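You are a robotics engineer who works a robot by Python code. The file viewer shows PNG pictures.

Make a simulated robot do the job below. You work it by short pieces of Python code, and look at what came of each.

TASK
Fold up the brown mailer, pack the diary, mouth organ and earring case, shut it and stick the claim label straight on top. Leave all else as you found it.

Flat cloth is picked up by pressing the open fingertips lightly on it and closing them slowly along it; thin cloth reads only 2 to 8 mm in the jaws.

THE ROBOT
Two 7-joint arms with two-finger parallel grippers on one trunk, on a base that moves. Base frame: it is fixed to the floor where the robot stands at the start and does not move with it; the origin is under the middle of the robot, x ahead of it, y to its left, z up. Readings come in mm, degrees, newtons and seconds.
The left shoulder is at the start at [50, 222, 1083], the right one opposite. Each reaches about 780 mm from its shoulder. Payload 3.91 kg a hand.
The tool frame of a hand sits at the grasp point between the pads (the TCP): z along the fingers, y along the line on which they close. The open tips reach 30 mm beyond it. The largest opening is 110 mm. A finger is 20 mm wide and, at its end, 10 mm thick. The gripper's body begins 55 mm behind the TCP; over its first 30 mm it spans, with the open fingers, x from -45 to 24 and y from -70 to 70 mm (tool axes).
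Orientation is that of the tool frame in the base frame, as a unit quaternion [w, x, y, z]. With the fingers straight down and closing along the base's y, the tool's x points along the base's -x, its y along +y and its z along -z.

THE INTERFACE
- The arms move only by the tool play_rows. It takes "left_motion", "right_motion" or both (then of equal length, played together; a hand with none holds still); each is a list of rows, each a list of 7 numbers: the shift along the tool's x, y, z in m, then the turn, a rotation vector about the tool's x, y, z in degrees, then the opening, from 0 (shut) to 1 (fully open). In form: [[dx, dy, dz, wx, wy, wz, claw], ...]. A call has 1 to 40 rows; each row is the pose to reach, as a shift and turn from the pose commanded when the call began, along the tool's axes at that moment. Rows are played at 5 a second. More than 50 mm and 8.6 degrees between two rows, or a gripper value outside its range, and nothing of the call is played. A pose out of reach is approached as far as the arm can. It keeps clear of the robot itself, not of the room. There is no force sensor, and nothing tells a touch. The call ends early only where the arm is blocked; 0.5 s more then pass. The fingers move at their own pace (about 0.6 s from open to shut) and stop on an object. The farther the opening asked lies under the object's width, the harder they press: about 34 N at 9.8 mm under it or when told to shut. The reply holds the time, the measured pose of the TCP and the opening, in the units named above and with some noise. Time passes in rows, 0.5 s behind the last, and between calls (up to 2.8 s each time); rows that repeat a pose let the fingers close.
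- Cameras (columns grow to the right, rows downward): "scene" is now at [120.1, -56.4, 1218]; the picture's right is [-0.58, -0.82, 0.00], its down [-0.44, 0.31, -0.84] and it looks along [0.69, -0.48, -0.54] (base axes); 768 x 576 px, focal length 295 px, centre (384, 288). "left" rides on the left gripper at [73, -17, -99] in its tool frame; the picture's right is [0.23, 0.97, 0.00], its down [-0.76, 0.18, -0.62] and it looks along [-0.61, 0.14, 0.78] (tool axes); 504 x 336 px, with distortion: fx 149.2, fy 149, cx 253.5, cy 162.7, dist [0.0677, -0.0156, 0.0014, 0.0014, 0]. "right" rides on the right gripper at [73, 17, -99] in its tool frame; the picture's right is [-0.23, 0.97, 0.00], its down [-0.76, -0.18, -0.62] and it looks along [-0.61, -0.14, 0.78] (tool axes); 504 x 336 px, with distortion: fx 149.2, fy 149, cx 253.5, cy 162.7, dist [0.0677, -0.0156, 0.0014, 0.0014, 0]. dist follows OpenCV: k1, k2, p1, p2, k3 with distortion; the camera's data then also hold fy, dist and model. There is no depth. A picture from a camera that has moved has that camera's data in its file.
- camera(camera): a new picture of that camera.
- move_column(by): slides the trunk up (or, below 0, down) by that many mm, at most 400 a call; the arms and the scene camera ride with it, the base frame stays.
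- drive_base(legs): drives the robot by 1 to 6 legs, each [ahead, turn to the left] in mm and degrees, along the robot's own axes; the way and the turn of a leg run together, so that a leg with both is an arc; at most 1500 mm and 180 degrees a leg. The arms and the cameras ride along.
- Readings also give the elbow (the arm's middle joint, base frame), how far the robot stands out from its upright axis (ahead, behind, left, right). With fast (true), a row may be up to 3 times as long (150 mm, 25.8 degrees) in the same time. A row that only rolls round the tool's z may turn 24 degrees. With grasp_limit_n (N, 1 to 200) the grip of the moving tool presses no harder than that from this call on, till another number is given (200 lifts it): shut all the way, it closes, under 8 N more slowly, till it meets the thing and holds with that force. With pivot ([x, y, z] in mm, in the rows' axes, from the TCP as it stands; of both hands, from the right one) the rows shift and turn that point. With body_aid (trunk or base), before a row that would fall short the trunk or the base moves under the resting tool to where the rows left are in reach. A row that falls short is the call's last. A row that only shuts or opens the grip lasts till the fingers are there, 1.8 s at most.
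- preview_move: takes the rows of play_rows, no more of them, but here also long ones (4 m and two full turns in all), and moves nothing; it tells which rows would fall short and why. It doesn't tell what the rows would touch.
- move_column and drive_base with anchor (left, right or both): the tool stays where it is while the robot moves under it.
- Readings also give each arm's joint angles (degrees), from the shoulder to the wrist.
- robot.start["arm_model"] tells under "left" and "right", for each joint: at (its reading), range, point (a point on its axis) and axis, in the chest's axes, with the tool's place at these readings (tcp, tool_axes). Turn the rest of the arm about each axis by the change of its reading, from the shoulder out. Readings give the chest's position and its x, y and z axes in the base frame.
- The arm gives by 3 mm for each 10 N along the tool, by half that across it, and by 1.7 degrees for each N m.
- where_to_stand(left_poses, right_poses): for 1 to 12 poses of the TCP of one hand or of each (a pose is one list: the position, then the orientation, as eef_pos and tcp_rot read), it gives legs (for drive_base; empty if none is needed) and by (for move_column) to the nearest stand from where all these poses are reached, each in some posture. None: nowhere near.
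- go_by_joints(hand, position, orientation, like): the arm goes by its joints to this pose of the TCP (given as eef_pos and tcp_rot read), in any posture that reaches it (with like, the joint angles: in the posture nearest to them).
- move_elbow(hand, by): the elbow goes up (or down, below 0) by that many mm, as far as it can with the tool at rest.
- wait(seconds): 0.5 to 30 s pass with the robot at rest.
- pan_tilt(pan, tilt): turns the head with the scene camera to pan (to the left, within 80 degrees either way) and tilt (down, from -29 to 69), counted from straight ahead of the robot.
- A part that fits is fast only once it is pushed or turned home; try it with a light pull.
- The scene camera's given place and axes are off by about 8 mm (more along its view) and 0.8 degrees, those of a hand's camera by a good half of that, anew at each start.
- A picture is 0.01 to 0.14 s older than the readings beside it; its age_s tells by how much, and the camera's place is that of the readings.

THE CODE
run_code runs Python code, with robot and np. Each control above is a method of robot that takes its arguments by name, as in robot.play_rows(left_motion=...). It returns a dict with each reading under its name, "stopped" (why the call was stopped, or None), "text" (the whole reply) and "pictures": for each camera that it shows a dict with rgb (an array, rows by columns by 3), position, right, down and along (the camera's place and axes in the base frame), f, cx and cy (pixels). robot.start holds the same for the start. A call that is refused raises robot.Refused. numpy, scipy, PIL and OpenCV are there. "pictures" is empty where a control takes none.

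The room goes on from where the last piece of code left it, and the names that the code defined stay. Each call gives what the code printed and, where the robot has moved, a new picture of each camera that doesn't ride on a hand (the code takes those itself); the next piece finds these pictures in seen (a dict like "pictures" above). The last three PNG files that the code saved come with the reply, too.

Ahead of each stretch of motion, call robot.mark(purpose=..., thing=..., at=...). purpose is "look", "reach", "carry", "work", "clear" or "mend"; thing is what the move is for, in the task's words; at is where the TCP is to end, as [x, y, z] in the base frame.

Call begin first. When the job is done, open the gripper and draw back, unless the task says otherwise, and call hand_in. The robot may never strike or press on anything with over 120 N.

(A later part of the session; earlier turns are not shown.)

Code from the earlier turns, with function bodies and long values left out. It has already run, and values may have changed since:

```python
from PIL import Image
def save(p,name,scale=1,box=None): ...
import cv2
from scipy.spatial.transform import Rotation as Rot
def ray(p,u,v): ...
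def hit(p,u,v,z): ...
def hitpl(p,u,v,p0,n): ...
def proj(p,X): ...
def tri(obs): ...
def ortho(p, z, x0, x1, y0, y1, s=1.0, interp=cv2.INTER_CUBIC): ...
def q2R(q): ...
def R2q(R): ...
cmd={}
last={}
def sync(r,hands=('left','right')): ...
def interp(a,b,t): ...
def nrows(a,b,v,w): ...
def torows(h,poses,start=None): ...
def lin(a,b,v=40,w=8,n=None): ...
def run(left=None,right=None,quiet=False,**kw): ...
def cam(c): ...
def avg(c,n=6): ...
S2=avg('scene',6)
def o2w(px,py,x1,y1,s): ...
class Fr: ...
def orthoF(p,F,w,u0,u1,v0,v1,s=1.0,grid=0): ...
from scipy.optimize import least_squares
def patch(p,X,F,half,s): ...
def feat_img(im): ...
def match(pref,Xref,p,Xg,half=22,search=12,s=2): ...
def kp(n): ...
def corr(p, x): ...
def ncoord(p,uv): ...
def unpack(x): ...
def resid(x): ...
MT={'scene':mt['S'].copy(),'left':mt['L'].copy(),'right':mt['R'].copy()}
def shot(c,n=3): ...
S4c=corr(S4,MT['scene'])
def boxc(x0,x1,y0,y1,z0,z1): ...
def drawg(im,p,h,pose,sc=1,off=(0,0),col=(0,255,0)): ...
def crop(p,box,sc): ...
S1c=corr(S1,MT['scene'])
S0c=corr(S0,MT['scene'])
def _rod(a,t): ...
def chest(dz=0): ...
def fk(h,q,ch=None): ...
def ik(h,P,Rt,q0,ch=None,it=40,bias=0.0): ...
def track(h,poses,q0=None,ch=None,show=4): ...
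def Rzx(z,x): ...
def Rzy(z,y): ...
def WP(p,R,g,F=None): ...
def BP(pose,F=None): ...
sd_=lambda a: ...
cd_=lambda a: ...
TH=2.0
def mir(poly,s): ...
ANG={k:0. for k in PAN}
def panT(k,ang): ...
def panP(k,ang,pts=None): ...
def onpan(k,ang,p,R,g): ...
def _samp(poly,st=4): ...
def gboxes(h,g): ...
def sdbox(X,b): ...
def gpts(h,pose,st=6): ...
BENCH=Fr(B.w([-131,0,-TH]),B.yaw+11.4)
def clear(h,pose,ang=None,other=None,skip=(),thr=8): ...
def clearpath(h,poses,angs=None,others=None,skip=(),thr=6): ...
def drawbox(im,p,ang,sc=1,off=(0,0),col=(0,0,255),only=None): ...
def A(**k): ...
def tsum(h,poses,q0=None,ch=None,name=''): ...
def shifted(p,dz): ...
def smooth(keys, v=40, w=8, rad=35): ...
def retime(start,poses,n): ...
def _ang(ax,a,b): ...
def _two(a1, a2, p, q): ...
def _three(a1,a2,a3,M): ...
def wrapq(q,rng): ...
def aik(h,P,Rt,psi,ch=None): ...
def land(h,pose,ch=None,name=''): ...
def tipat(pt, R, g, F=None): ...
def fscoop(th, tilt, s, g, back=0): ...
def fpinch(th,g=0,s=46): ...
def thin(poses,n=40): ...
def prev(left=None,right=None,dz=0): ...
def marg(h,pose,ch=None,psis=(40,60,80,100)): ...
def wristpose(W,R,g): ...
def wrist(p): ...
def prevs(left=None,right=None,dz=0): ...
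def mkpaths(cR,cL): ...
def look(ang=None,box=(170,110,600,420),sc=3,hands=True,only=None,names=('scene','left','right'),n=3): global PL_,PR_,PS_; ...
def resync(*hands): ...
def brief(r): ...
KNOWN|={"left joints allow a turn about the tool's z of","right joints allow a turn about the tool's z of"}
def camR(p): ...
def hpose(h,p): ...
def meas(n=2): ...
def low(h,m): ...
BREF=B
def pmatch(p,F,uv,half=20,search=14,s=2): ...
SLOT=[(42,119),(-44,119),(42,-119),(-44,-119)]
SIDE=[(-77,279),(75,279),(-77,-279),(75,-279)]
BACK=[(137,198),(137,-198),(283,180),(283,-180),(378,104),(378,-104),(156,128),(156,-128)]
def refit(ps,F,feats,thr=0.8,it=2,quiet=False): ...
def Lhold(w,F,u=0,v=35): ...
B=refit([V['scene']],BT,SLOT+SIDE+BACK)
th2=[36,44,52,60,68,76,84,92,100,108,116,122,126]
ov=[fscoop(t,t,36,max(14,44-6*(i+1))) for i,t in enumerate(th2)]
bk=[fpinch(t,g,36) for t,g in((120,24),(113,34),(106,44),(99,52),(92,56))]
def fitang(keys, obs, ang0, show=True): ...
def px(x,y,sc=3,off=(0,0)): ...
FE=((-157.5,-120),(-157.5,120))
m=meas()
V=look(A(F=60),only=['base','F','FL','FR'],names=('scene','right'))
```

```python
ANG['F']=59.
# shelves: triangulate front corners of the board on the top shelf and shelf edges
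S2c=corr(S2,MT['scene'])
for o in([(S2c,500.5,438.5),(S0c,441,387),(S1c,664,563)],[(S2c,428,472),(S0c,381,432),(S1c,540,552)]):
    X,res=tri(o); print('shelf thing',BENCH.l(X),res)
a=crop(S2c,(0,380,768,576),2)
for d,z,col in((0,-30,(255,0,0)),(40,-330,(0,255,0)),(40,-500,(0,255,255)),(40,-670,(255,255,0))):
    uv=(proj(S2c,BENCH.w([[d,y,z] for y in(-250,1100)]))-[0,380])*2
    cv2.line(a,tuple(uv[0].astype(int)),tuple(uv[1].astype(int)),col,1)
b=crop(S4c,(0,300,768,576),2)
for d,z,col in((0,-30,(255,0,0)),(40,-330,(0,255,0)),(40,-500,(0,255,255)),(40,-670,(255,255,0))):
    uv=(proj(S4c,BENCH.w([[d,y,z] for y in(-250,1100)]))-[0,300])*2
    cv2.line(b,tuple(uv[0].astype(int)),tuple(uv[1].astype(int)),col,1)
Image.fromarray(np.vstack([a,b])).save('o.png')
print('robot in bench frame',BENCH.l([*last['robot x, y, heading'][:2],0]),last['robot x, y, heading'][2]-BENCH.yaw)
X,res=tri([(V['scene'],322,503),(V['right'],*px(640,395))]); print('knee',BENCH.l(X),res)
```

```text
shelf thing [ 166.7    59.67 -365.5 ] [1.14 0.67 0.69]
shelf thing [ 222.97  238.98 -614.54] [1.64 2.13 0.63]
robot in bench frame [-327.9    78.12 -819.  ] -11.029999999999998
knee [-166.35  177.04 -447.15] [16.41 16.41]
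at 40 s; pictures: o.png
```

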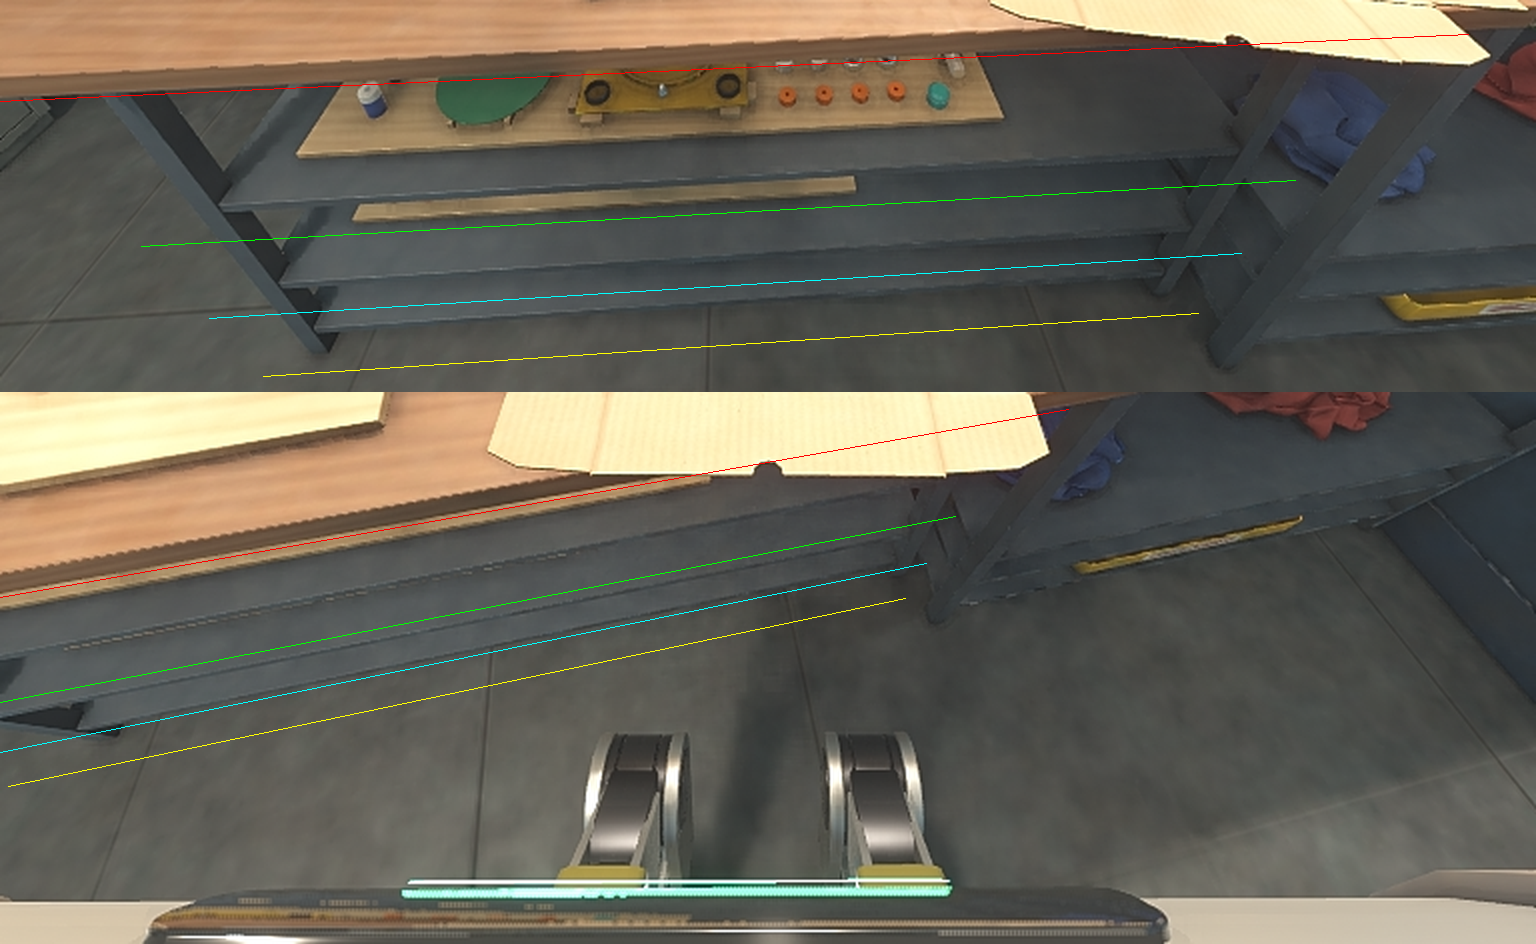

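```python
def pitchT(psi):
    R=Rot.from_rotvec([0,-np.radians(psi),0]); p=np.array([-82.,0,-TH/2]); return (R,p-R.apply([-82.,0,0]))
aK=29
RgK=Rzx([-sd_(aK),-cd_(aK),0],[1,0,0])
pK=np.array([134.,106,0])-RgK.apply([0,0,30.])
def kpinch(K,psi=0,g=0,back=0,press=0):
    P,R,g=onpan('K',A(K=K,T=pitchT(psi)),pK-RgK.apply([0,0,back]),RgK,g); return (P-[0,0,press],R,g)
def kpush(K,v=-70,r=60,back=(0.12,-0.72,0.68),x=(1,0,0.3)):
    R=Rzx(-np.array(back),x); Rk,t=panT('K',A(K=K)); n=-Rk.apply([0,0,1.]); c=Rk.apply([80.+r,v,-TH/2])+t
    cs=R.apply(boxc(-10,10,-10,10,30,30)); return WP(c-cs[np.argmin(cs@n)],R,0)
def stand(d,gam,dz):
    c,C=chest(dz); return c+C@[d,0,0],Rot.from_euler('z',gam,degrees=True).as_matrix()@C
Lp=[kpinch(0,18,40,70),kpinch(0,18),kpinch(45,0),kpinch(90),kpinch(135)]
Rp=[fpinch(59,0,36),fpinch(32,0,36),kpush(135),kpush(170),kpush(105)]
for d,gam,dz in((0,-20,0),(0,-20,-60),(50,-10,-30),(60,-10,0),(80,0,-60),(100,0,-30),(100,0,0),(80,-6,-30),(120,0,0)):
    ch=stand(d,gam,dz)
    print(d,gam,dz,'L',[(round(m[0]),None if m[2] is None else round(m[2][3])) for m in (marg('left',p,ch) for p in Lp)],'R',[(round(m[0]),None if m[2] is None else round(m[2][3])) for m in (marg('right',p,ch) for p in Rp)])
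for K,psi in((0,18),(15,13),(30,7),(45,0),(90,0),(130,0),(135,0),(140,0)):
    print(K,psi,{k:round(v,1) for k,v in clear('left',kpinch(K,psi,2),A(K=K,T=pitchT(psi)),thr=15).items() if not(k[0][:3] in('tip','fin') and k[1] in('K','KL','DL','lid'))})
```

```text
0 -20 0 L [(-1, None), (-1, None), (-1, None), (65, 78), (46, 98)] R [(40, 104), (37, 107), (-1, None), (-1, None), (-1, None)]
0 -20 -60 L [(-1, None), (-1, None), (23, 30), (58, 86), (36, 108)] R [(32, 112), (27, 117), (-1, None), (-1, None), (-1, None)]
50 -10 -30 L [(-1, None), (-1, None), (28, 35), (56, 88), (37, 107)] R [(17, 127), (18, 126), (44, 62), (45, 65), (37, 47)]
60 -10 0 L [(-1, None), (-1, None), (27, 31), (58, 86), (40, 104)] R [(20, 124), (22, 122), (44, 62), (45, 64), (38, 47)]
80 0 -60 L [(-1, None), (-1, None), (30, 40), (54, 90), (33, 111)] R [(2, 142), (4, 140), (50, 89), (53, 91), (47, 79)]
100 0 -30 L [(-1, None), (-1, None), (33, 44), (52, 92), (34, 110)] R [(3, 141), (9, 135), (52, 92), (51, 93), (50, 82)]
100 0 0 L [(-1, None), (-1, None), (30, 34), (56, 88), (39, 105)] R [(8, 136), (15, 129), (55, 88), (55, 89), (51, 79)]
80 -6 -30 L [(-1, None), (-1, None), (33, 45), (52, 92), (33, 111)] R [(10, 134), (12, 132), (48, 79), (51, 80), (46, 68)]
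120 0 0 L [(-1, None), (-1, None), (36, 46), (51, 93), (35, 109)] R [(6, 138), (14, 130), (50, 94), (50, 94), (53, 85)]
0 18 {('body', 'KL'): np.float64(10.8), ('bulge', 'KL'): np.float64(0.3), ('body', 'DL'): np.float64(2.6), ('cam', 'DL'): np.float64(-2.0)}
15 13 {('body', 'KL'): np.float64(10.8), ('bulge', 'KL'): np.float64(0.3), ('body', 'DL'): np.float64(2.6), ('cam', 'DL'): np.float64(-2.0)}
30 7 {('body', 'KL'): np.float64(10.8), ('bulge', 'KL'): np.float64(0.3), ('body', 'DL'): np.float64(2.6), ('cam', 'DL'): np.float64(-2.0)}
45 0 {('body', 'bench'): np.float64(12.5), ('bulge', 'bench'): np.float64(12.2), ('body', 'KL'): np.float64(10.8), ('bulge', 'KL'): np.float64(0.3), ('body', 'DL'): np.float64(2.6), ('cam', 'DL'): np.float64(-2.0)}
90 0 {('body', 'KL'): np.float64(10.8), ('bulge', 'KL'): np.float64(0.3), ('body', 'DL'): np.float64(2.6), ('cam', 'DL'): np.float64(-2.0)}
130 0 {('body', 'KL'): np.float64(10.8), ('bulge', 'KL'): np.float64(0.3), ('body', 'DL'): np.float64(2.6), ('cam', 'DL'): np.float64(-2.0)}
135 0 {('body', 'bench'): np.float64(12.5), ('bulge', 'bench'): np.float64(12.2), ('body', 'KL'): np.float64(10.8), ('bulge', 'KL'): np.float64(0.3), ('body', 'SL'): np.float64(10.7), ('bulge', 'SL'): np.float64(10.3), ('body', 'PL'): np.float64(12.8), ('bulge', 'PL'): np.float64(10.3), ('bulge', 'IL'): np.float64(11.2), ('body', 'DL'): np.float64(2.6), ('cam', 'DL'): np.float64(-2.0)}
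140 0 {('body', 'bench'): np.float64(4.3), ('bulge', 'bench'): np.float64(6.3), ('wr', 'tray'): np.float64(13.7), ('body', 'KL'): np.float64(10.8), ('bulge', 'KL'): np.float64(0.3), ('body', 'SL'): np.float64(2.6), ('bulge', 'SL'): np.float64(4.5), ('body', 'PL'): np.float64(4.9), ('bulge', 'PL'): np.float64(4.5), ('body', 'IL'): np.float64(7.1), ('bulge', 'IL'): np.float64(5.6), ('body', 'DL'): np.float64(2.6), ('cam', 'DL'): np.float64(-2.0)}
at 40 s; pictures: none, as the robot has not moved
```

```python
Lp=[kpinch(0,psi,40,60) for psi in(25,32,40)]+[kpinch(0,32),kpinch(0,40),kpinch(48,0),kpinch(135)]
Rp=[fpinch(59,0,36),fpinch(25,0,36),fpinch(12,0,36),kpush(135,-40),kpush(105,-40)]
for d,gam,dz in((60,-10,0),(80,-10,0),(100,-10,0),(100,-5,0),(110,0,0),(100,-15,0),(100,-10,-40),(120,-8,0)):
    ch=stand(d,gam,dz)
    f=lambda m:'-' if m[2] is None else f"{m[0]:.0f}/{m[2][3]:.0f}/{m[2][5]:.0f}"
    print(d,gam,dz,'L',[f(marg('left',p,ch)) for p in Lp],'R',[f(marg('right',p,ch)) for p in Rp])
```

```text
60 -10 0 L ['-', '14/32/101', '28/57/87', '28/49/87', '39/67/76', '32/37/83', '40/104/44'] R ['20/124/62', '25/119/29', '34/110/16', '41/63/59', '35/48/66']
80 -10 0 L ['-', '21/45/94', '32/65/83', '33/58/82', '38/74/77', '38/49/77', '36/108/43'] R ['17/127/61', '23/121/7', '32/112/17', '44/70/56', '40/58/62']
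100 -10 0 L ['14/35/101', '25/55/90', '34/72/80', '37/66/78', '41/80/74', '42/57/73', '33/111/43'] R ['14/130/60', '22/122/8', '31/113/18', '47/77/64', '44/66/59']
100 -5 0 L ['5/15/110', '22/47/93', '33/66/82', '34/59/81', '40/74/72', '39/50/76', '36/108/44'] R ['11/133/58', '20/124/12', '29/115/19', '54/83/61', '50/73/65']
110 0 0 L ['-', '20/43/95', '32/63/83', '32/56/83', '42/72/73', '37/46/78', '37/107/46'] R ['7/137/54', '19/125/15', '28/116/29', '53/91/58', '54/82/61']
100 -15 0 L ['18/44/97', '28/61/87', '33/77/82', '39/72/76', '43/85/72', '45/63/70', '31/113/41'] R ['17/127/63', '23/121/5', '32/112/18', '40/70/57', '35/58/63']
100 -10 -40 L ['18/45/97', '27/61/88', '32/76/83', '38/72/77', '41/84/74', '42/65/71', '26/118/44'] R ['8/136/66', '13/131/30', '21/123/14', '49/81/66', '46/71/60']
120 -8 0 L ['18/43/97', '28/61/87', '34/76/78', '39/70/76', '43/84/72', '45/62/70', '31/113/43'] R ['10/134/58', '20/124/10', '29/115/20', '53/85/62', '50/76/65']
at 40 s; pictures: none, as the robot has not moved
```

```python
robot.mark(purpose='reach',thing='brown mailer: back wall',at=list(last['left_eef_pos']))
r=robot.drive_base(legs=[[85,-8]],anchor='both')
last.update({k:v for k,v in r.items() if k not in('pictures','text')})
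print([l for l in r['text'].split('\n') if l.split(':')[0] not in KNOWN]); brief(r); print(r['robot x, y, heading'],r['trunk travel left (down, up)'])
V=look(names=('scene',))
B=refit([V['scene']],B,SLOT+SIDE+BACK)
V=look(A(),box=(130,110,600,460),names=('scene','right'))
```

```text
[]
left B [-15.5  21.8  30.8] err [ 0.2 -6.5  7.8] rot [-0.  -0.4 -0.5] open 109.8 q [93, 19, -126, 105, -98, 56, 96]
right B [-78.1 -99.2  70.1] err [ 1.4 -3.4 -0.1] rot [-0.1 -0.  -0.5] open 99.7 q [33, 45, -56, 112, -92, 64, -54]
t 42.8 stopped None chest [107.2, -429.4, 1203.2]
[105.4, -428.3, -38.3] [-446.0, 37.0]
fit n 8 res 4.1 1.08 vs ref [ 4.2 -2.5  0. ] 3.84
at 43 s; pictures: scene, s.png, h.png
```

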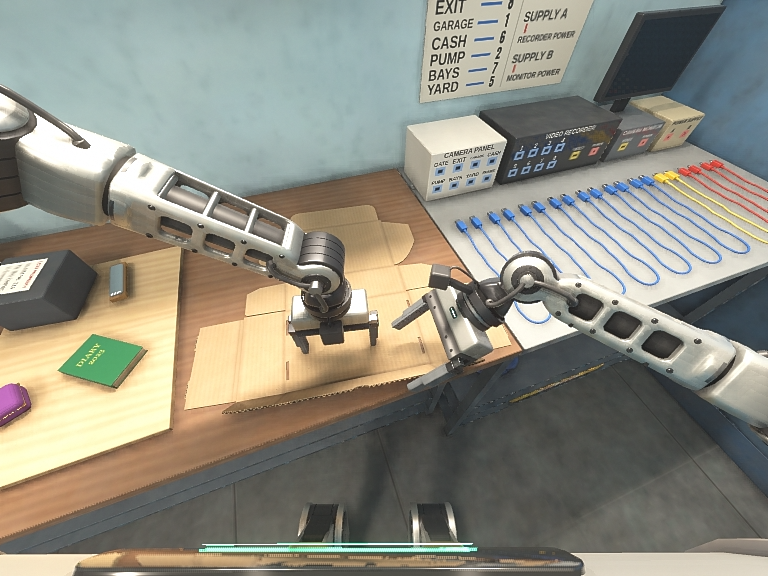

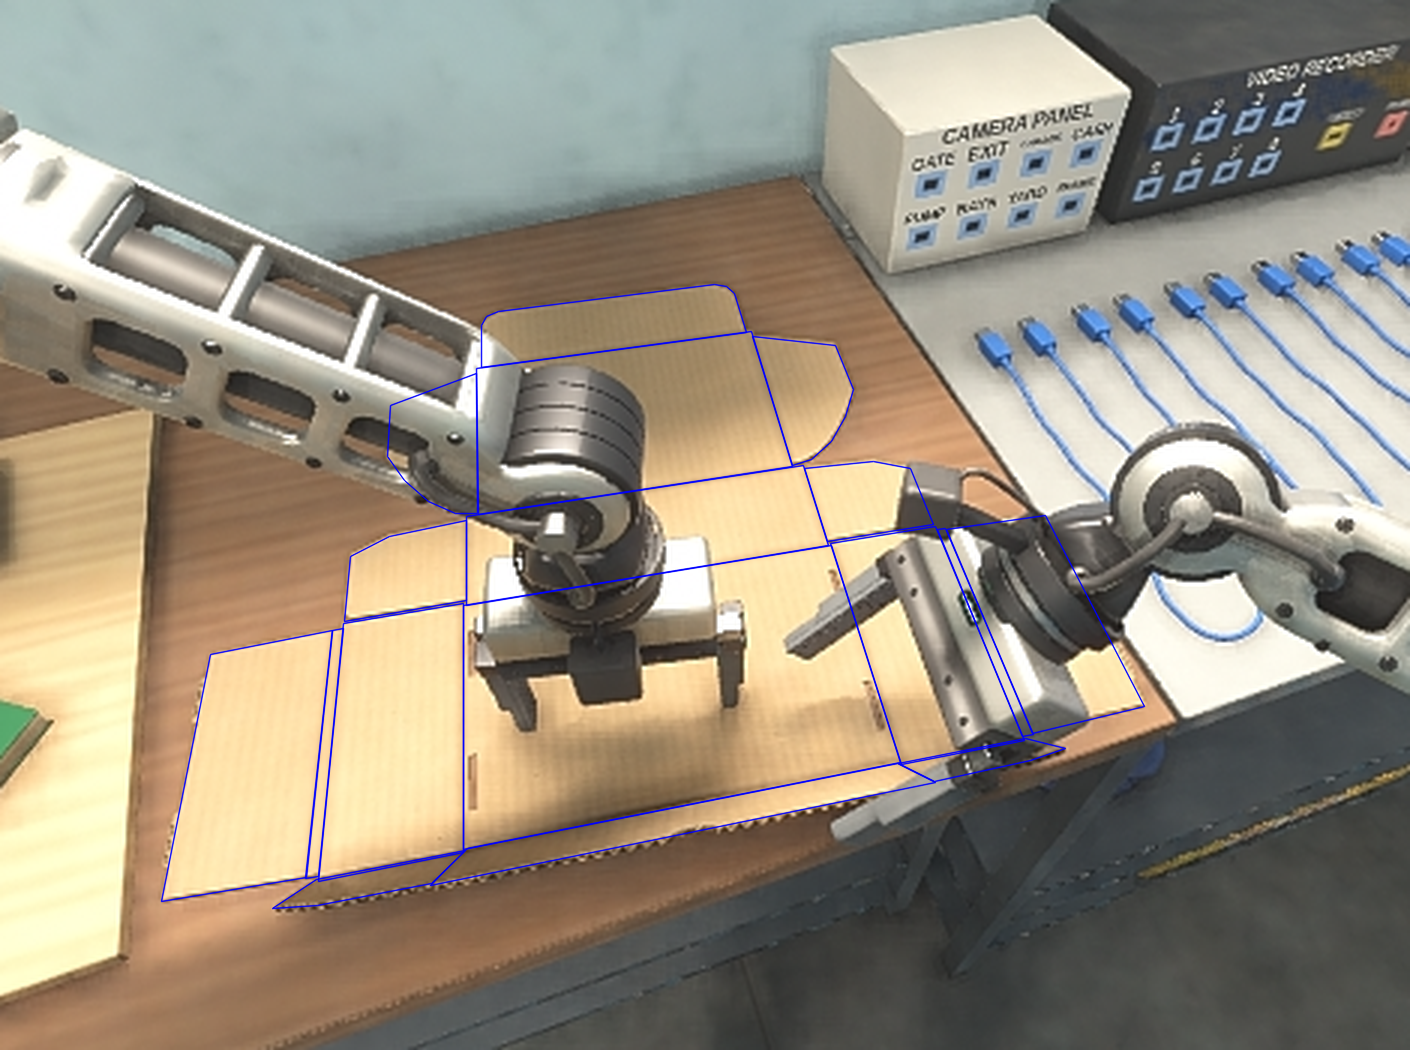

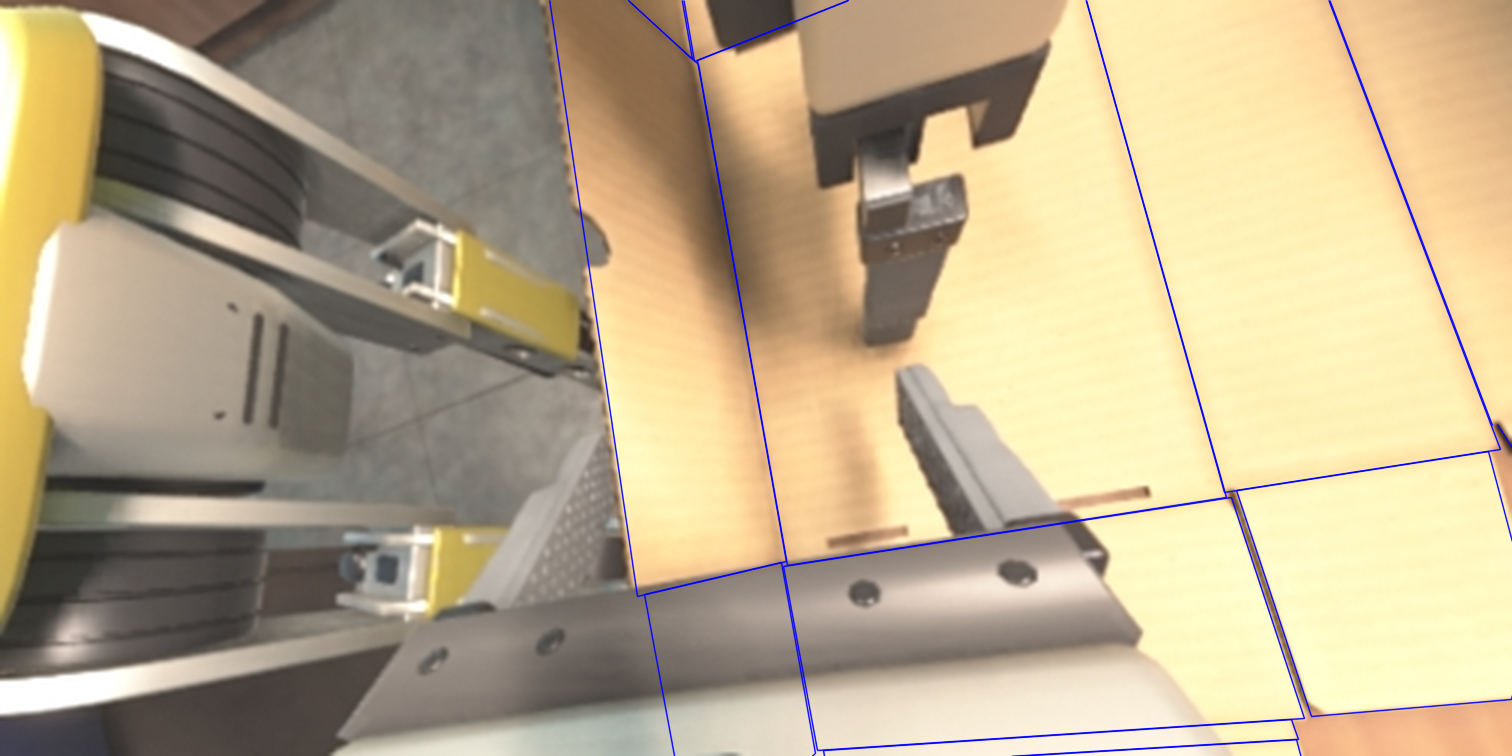

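```python
ANG['F']=57.
m=meas(3)
cmd['right']=(m['right'][0],m['right'][1],100.)
cmd['left']=(m['left'][0]-[0,0,7.5],m['left'][1],110.)
def kat(tip,K,psi,g,press=0):
    P,R,g=onpan('K',A(K=K,T=pitchT(psi)),np.array([*tip,0.])-RgK.apply([0,0,30.]),RgK,g); return (P-[0,0,press],R,g)
PSI=33
waitL=kat((118,226),0,PSI,46)
c=cmd['left']
pl=smooth([c,(c[0]+[0,0,40],c[1],100.),(B.w([20,170,150]),interp(c,waitL,0.55)[1],70.),waitL],rad=[20,60])
pr=[fpinch(t,2*(75.5*sd_(t-57)+9),37) for t in(86,79,72,65,60,57)]+[fpinch(57,8,37),fpinch(57,0,37),fpinch(57,0,37)]
rock=[fpinch(t,0,37) for t in(53,47,40,33,26,20,17)]
pr=pr+[pr[-1]]*max(0,len(pl)-3-len(pr))
print(len(pl),len(pr),prevs(pl,pr+rock))
psis=[0]*len(pr)+[0,3,10,17,24,30,33]
angs=[A(F=57+(7 if p else 0)*-1,T=pitchT(p)) for p in psis]
PL=pl+[pl[-1]]*(len(psis)-len(pl))
clearpath('left',PL[2:],angs[2:],(pr+rock)[2:],thr=14)
clearpath('right',pr+rock,angs,skip=('F',),thr=8)
ent=lin(waitL,kat((134,107),0,PSI,40),v=30)
clearpath('left',ent,A(T=pitchT(PSI)),thr=8)
print(prevs(pl+ent+[kpinch(K,ps) for K,ps in((0,33),(12,26),(25,17),(37,8),(48,0),(60,0),(75,0),(90,0),(105,0),(120,0),(136,0))]))
```

```text
12 9 every row is in reach
left clear: {}
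right clear: {('bulge', 'FR'): (6.5, 15), ('fin+', 'FR'): (6.7, 15), ('fin-', 'FR'): (6.7, 15), ('tip-', 'bench'): (4.7, 15)}
left clear: {('cam', 'DL'): (-2.0, 4), ('bulge', 'KL'): (1.2, 4), ('body', 'DL'): (3.5, 4)}
every row is in reach
at 43 s; pictures: scene
```

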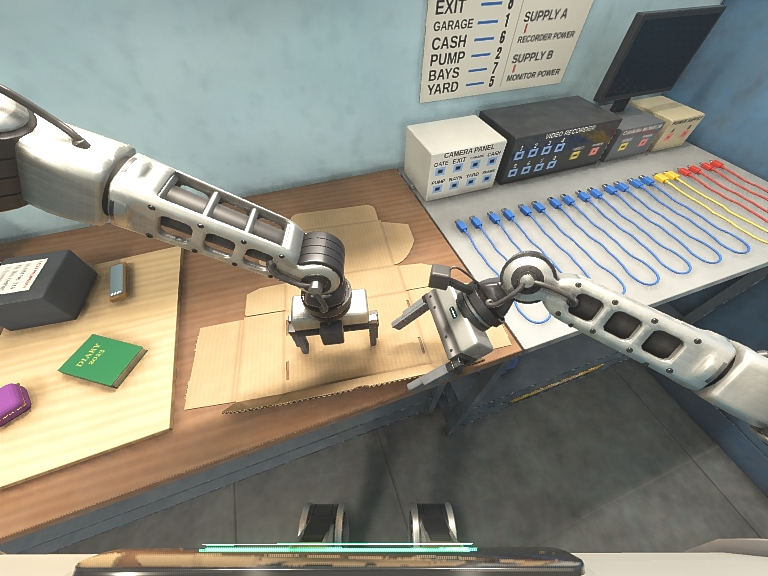

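```python
rock=[shifted(p,min(1.5,0.5*i)) for i,p in enumerate(rock)]
robot.mark(purpose='work',thing='brown mailer: rock it up to reach the back wall',at=rock[-1][0].tolist())
r=run(pl,pr+rock)
V=look(A(F=50,T=pitchT(33)),box=(130,60,600,460))
```

```text
left B [ 98.2 250.6 123.3] err [ 0.2 -1.6  7.5] rot [-0.   0.   0.2] open 45.7 q [70, 55, -102, 53, -13, 96, -63]
right B [-147.1  -95.1   20.2] err [ 2.4 -0.  -0.9] rot [0.1 0.  0.1] open 2.7 q [-9, 55, -56, 117, -144, -13, -92]
t 46.5 stopped None chest [106.3, -429.4, 1204.2]
at 46 s; pictures: scene, s.png, h.png
```

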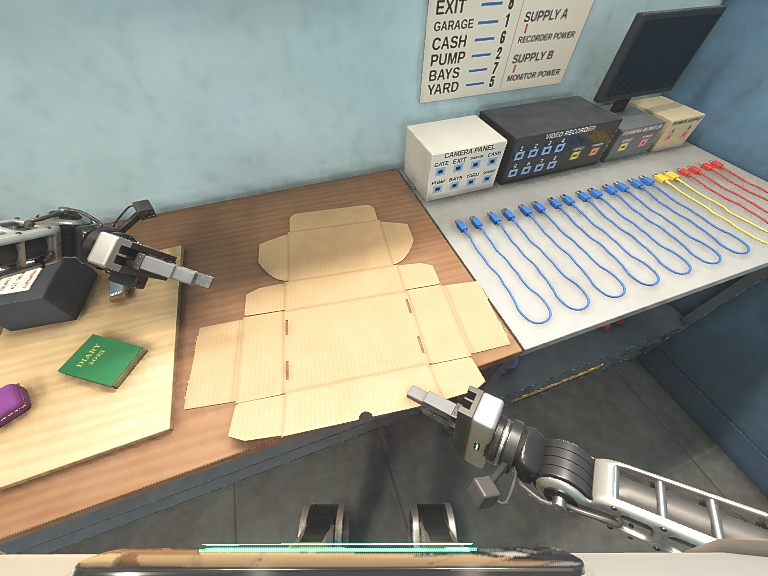

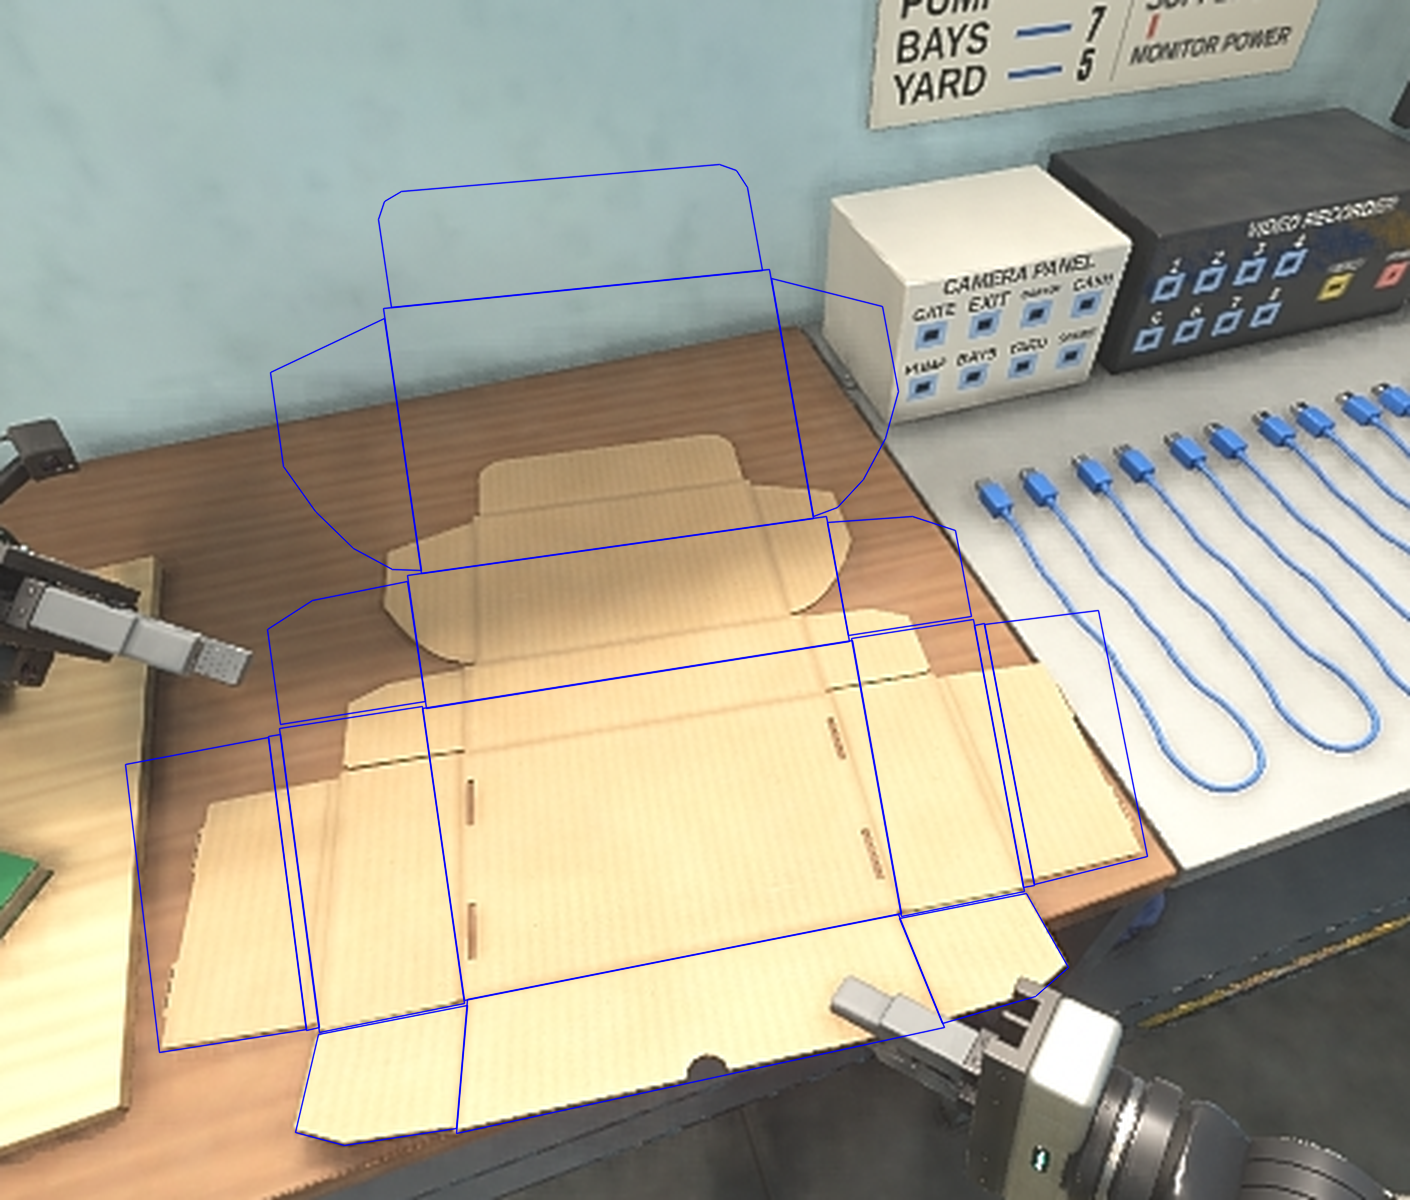

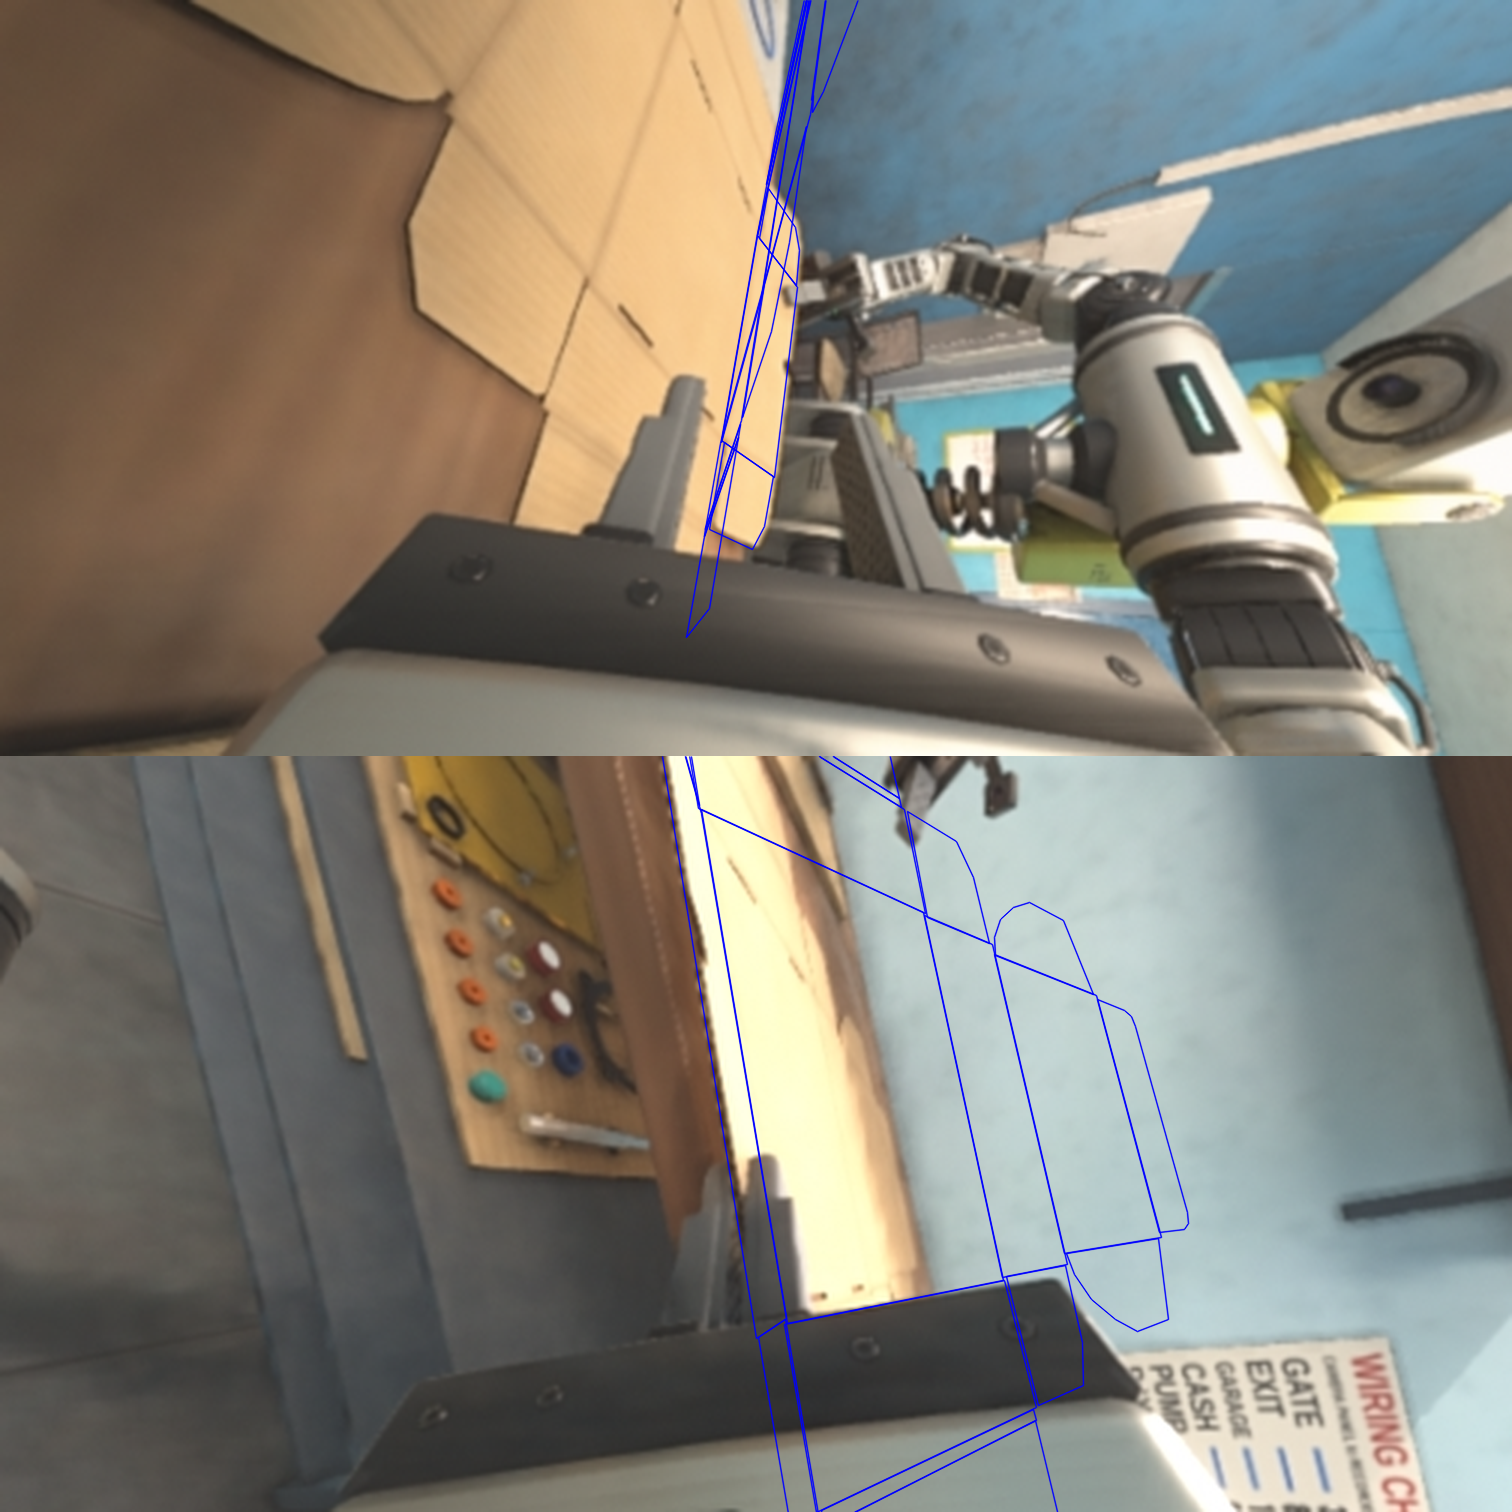

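```python
B=refit([V['scene']],B,SLOT+SIDE[1::2]+BACK)
ang=A(F=17,T=(Rot.identity(),np.array([0,0,0.5])))
a=crop(V['left'],(40,0,280,200),6); drawbox(a,V['left'],ang,6,(40,0)); Image.fromarray(a).save('h.png')
a=crop(V['scene'],(170,190,530,450),4); drawbox(a,V['scene'],ang,4,(170,190)); Image.fromarray(a).save('s.png')
for nm,o in (('ear corner',[(V['left'],*px(410,225)),(V['scene'],*px(388,682,3,(130,60)))]),('ear corner2',[(V['left'],*px(416,308)),(V['scene'],*px(349,703,3,(130,60)))]),('slot',[(V['left'],*px(635,325)),(V['scene'],*px(471,802,3,(130,60)))]),('slit',[(V['left'],*px(543,400)),(V['scene'],*px(345,768,3,(130,60)))])):
    X,res=tri(o); print(nm,B.l(X),res)
```

```text
fit n 14 res 1.9 0.51 vs ref [ 6.  -1.3  0. ] 3.95
ear corner [148.96 173.7    2.59] [0.1 0.1]
ear corner2 [136.59 198.71   1.96] [0.42 0.42]
slot [ 42.01 117.31   1.21] [1.45 1.45]
slit [ 82.29 197.49   2.27] [0.09 0.09]
at 46 s; pictures: h.png, s.png
```

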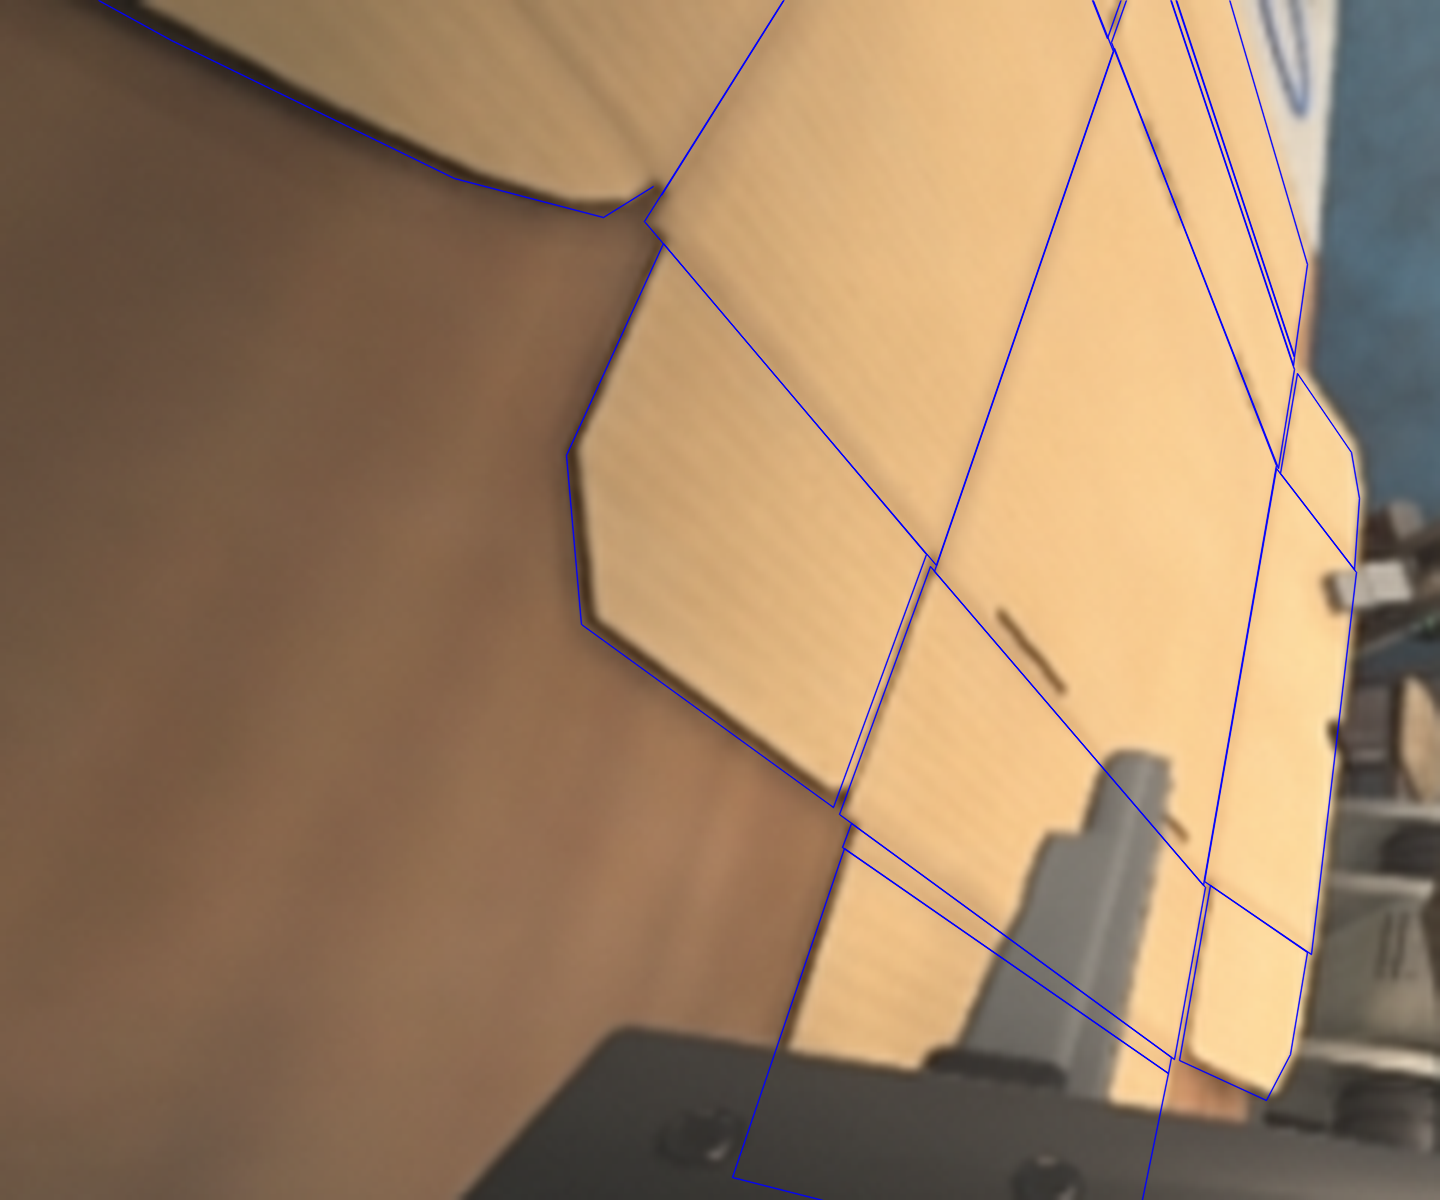

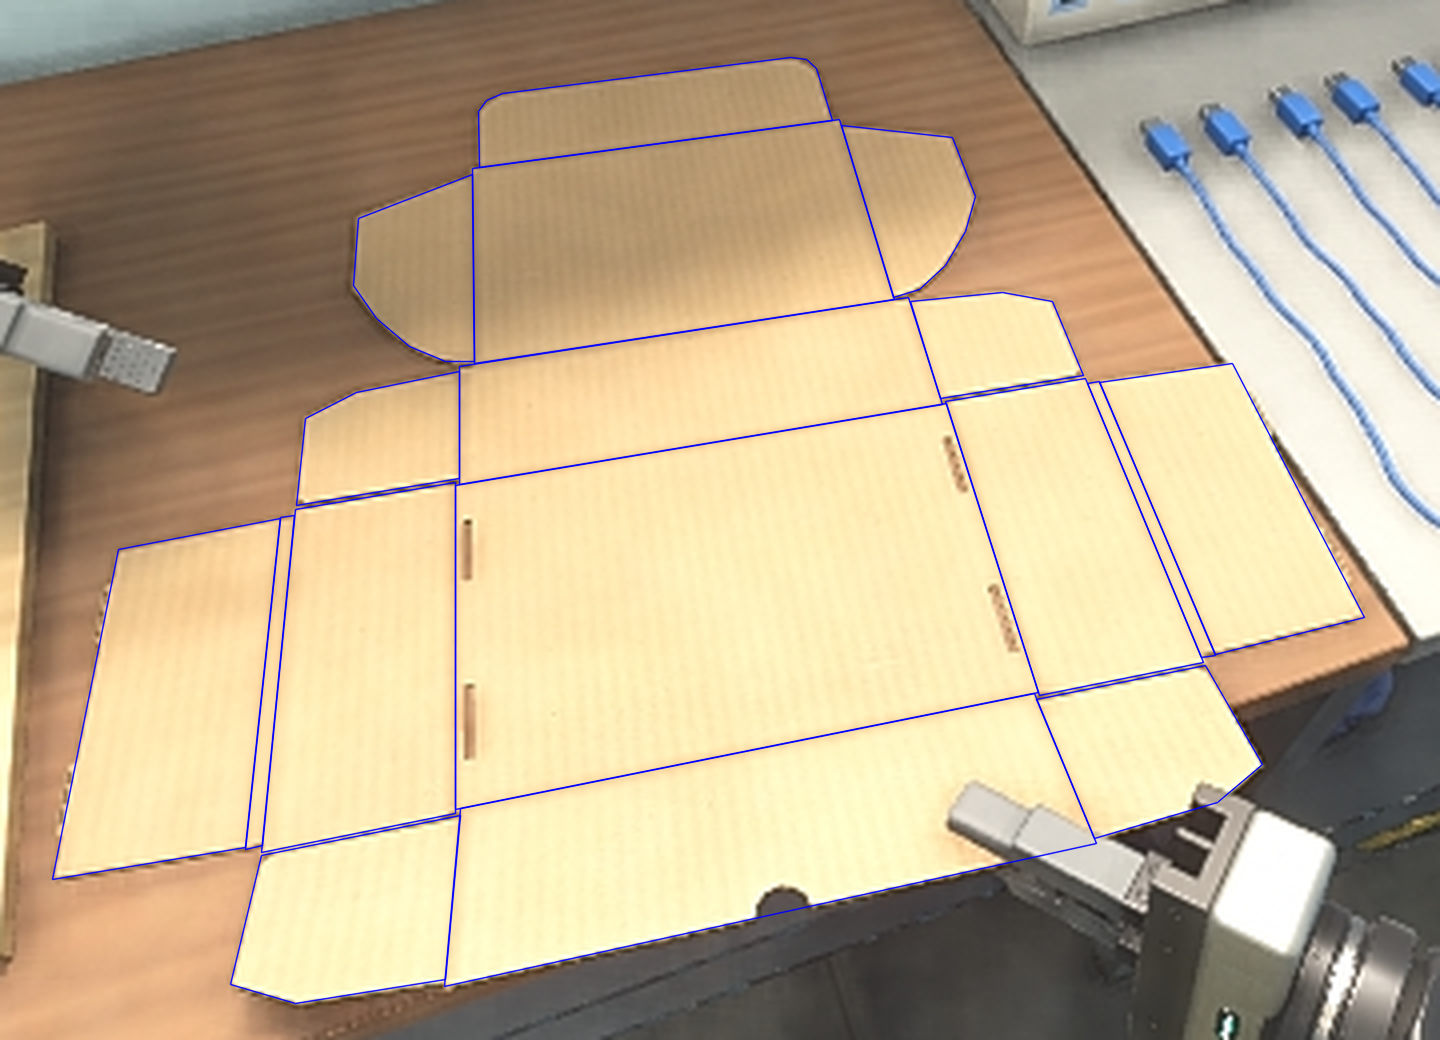

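```python
TH=2.7; B=Fr(B.o+[0,0,1.2],B.yaw); BREF=Fr(BREF.o,BREF.yaw); BENCH=Fr(BENCH.o+[0,0,0.5],BENCH.yaw)
m=meas(3); resync('left')
Rgrip=BP(cmd['right'])
def rollT(rho,du=0,dv=0,pitch=0,v0=-281):
    R=Rot.from_rotvec([np.radians(rho),0,0]); p=np.array([0,v0,-TH]); Rp,tp=pitchT(pitch)
    return (R*Rp, R.apply(tp-p)+p+[du,dv,0])
def rgrip(rho,du=0,dv=0):
    R=Rot.from_rotvec([np.radians(rho),0,0]); p=np.array([0,-281,-TH]); return WP(R.apply(Rgrip[0]-p)+p+[du,dv,0],R*Rgrip[1],0)
def kT(tip,ang,g,a=27):
    Rg=Rzx([-sd_(a),-cd_(a),0],[1,0,0]); return onpan('K',ang,np.array([*tip,0.])-Rg.apply([0,0,30.]),Rg,g)
f=lambda m:'-' if m[2] is None else f"{m[0]:.0f}/{m[2][3]:.0f}/{m[2][5]:.0f}"
for du in(0,-30,-50):
  for rho in(15,22,30):
    print(du,rho,[f(marg('left',kT(t,A(T=rollT(rho,du,0,p)),40))) for p in(0,-8) for t in((118,230),(134,108))],prevs(right=lin(cmd['right'],rgrip(rho,du)))[:120])
```

```text
resync left [ 1.43 -1.81  7.08]
0 15 ['7/34/108', '17/28/98', '-', '-'] every row is in reach
0 22 ['18/53/97', '27/47/88', '14/47/101', '23/40/92'] every row is in reach
0 30 ['23/63/92', '32/56/83', '22/61/93', '31/54/84'] every row is in reach
-30 15 ['16/51/99', '27/48/88', '10/41/105', '21/37/94'] every row is in reach
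-30 22 ['24/66/91', '34/61/81', '21/61/94', '31/56/84'] every row is in reach
-30 30 ['24/74/87', '38/69/77', '26/73/88', '38/67/77'] every row is in reach
-50 15 ['20/60/95', '32/58/83', '15/51/100', '26/48/89'] right hand would fall short: row 2 (row 2: the arm would meet the robot's body; short by 33.0 mm and 7.0 degrees; no cle
-50 22 ['27/73/88', '39/69/76', '24/68/91', '36/64/79'] right hand would fall short: row 2..3 (row 2: the arm would meet the robot's body; short by 8.0 mm and 2.0 degrees; anot
-50 30 ['26/81/89', '39/76/73', '26/79/89', '39/74/74'] every row is in reach
at 46 s; pictures: scene
```

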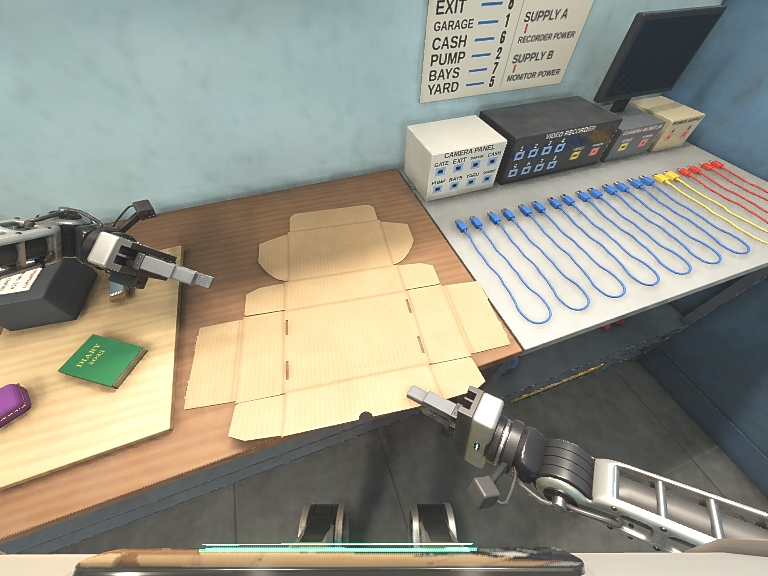

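```python
RHO=22;DU=-20;DV=10
n=6
Ts=[rollT(RHO*(i+1)/n,DU*(i+1)/n,DV*(i+1)/n,-6*min(1,(i+1)/2)) for i in range(n)]
pr=[rgrip(RHO*(i+1)/n,DU*(i+1)/n,DV*(i+1)/n) for i in range(n)]
waitL=kT((128,238),A(T=Ts[-1]),60)
pl=lin(cmd['left'],waitL,n=n)
clearpath('left',pl,[A(F=17,T=T) for T in Ts],thr=20); clearpath('right',pr,thr=10)
t=prevs(pl,pr); print(t,nrows(cmd['left'],waitL,45,8.4))
if t.startswith('every'):
    robot.mark(purpose='work',thing='brown mailer: tip it up to reach the back wall',at=pr[-1][0].tolist())
    r=run(pl,pr)
    V=look(A(F=23,T=Ts[-1]),box=(130,130,600,480))
```

```text
left clear: {}
right clear: {}
every row is in reach 6
left B [119.8 243.6 181.4] err [-0.6  0.3  0.1] rot [ 0.2 -0.3 -0.2] open 60.1 q [82, 53, -111, 52, -10, 100, -14]
right B [-169.4 -106.1   87.6] err [ 2.   1.7 -0. ] rot [-0.1 -0.   0. ] open 2.7 q [-4, 63, -66, 121, -142, -34, -78]
t 48.9 stopped None chest [107.0, -429.3, 1203.1]
at 49 s; pictures: scene, s.png, h.png
```

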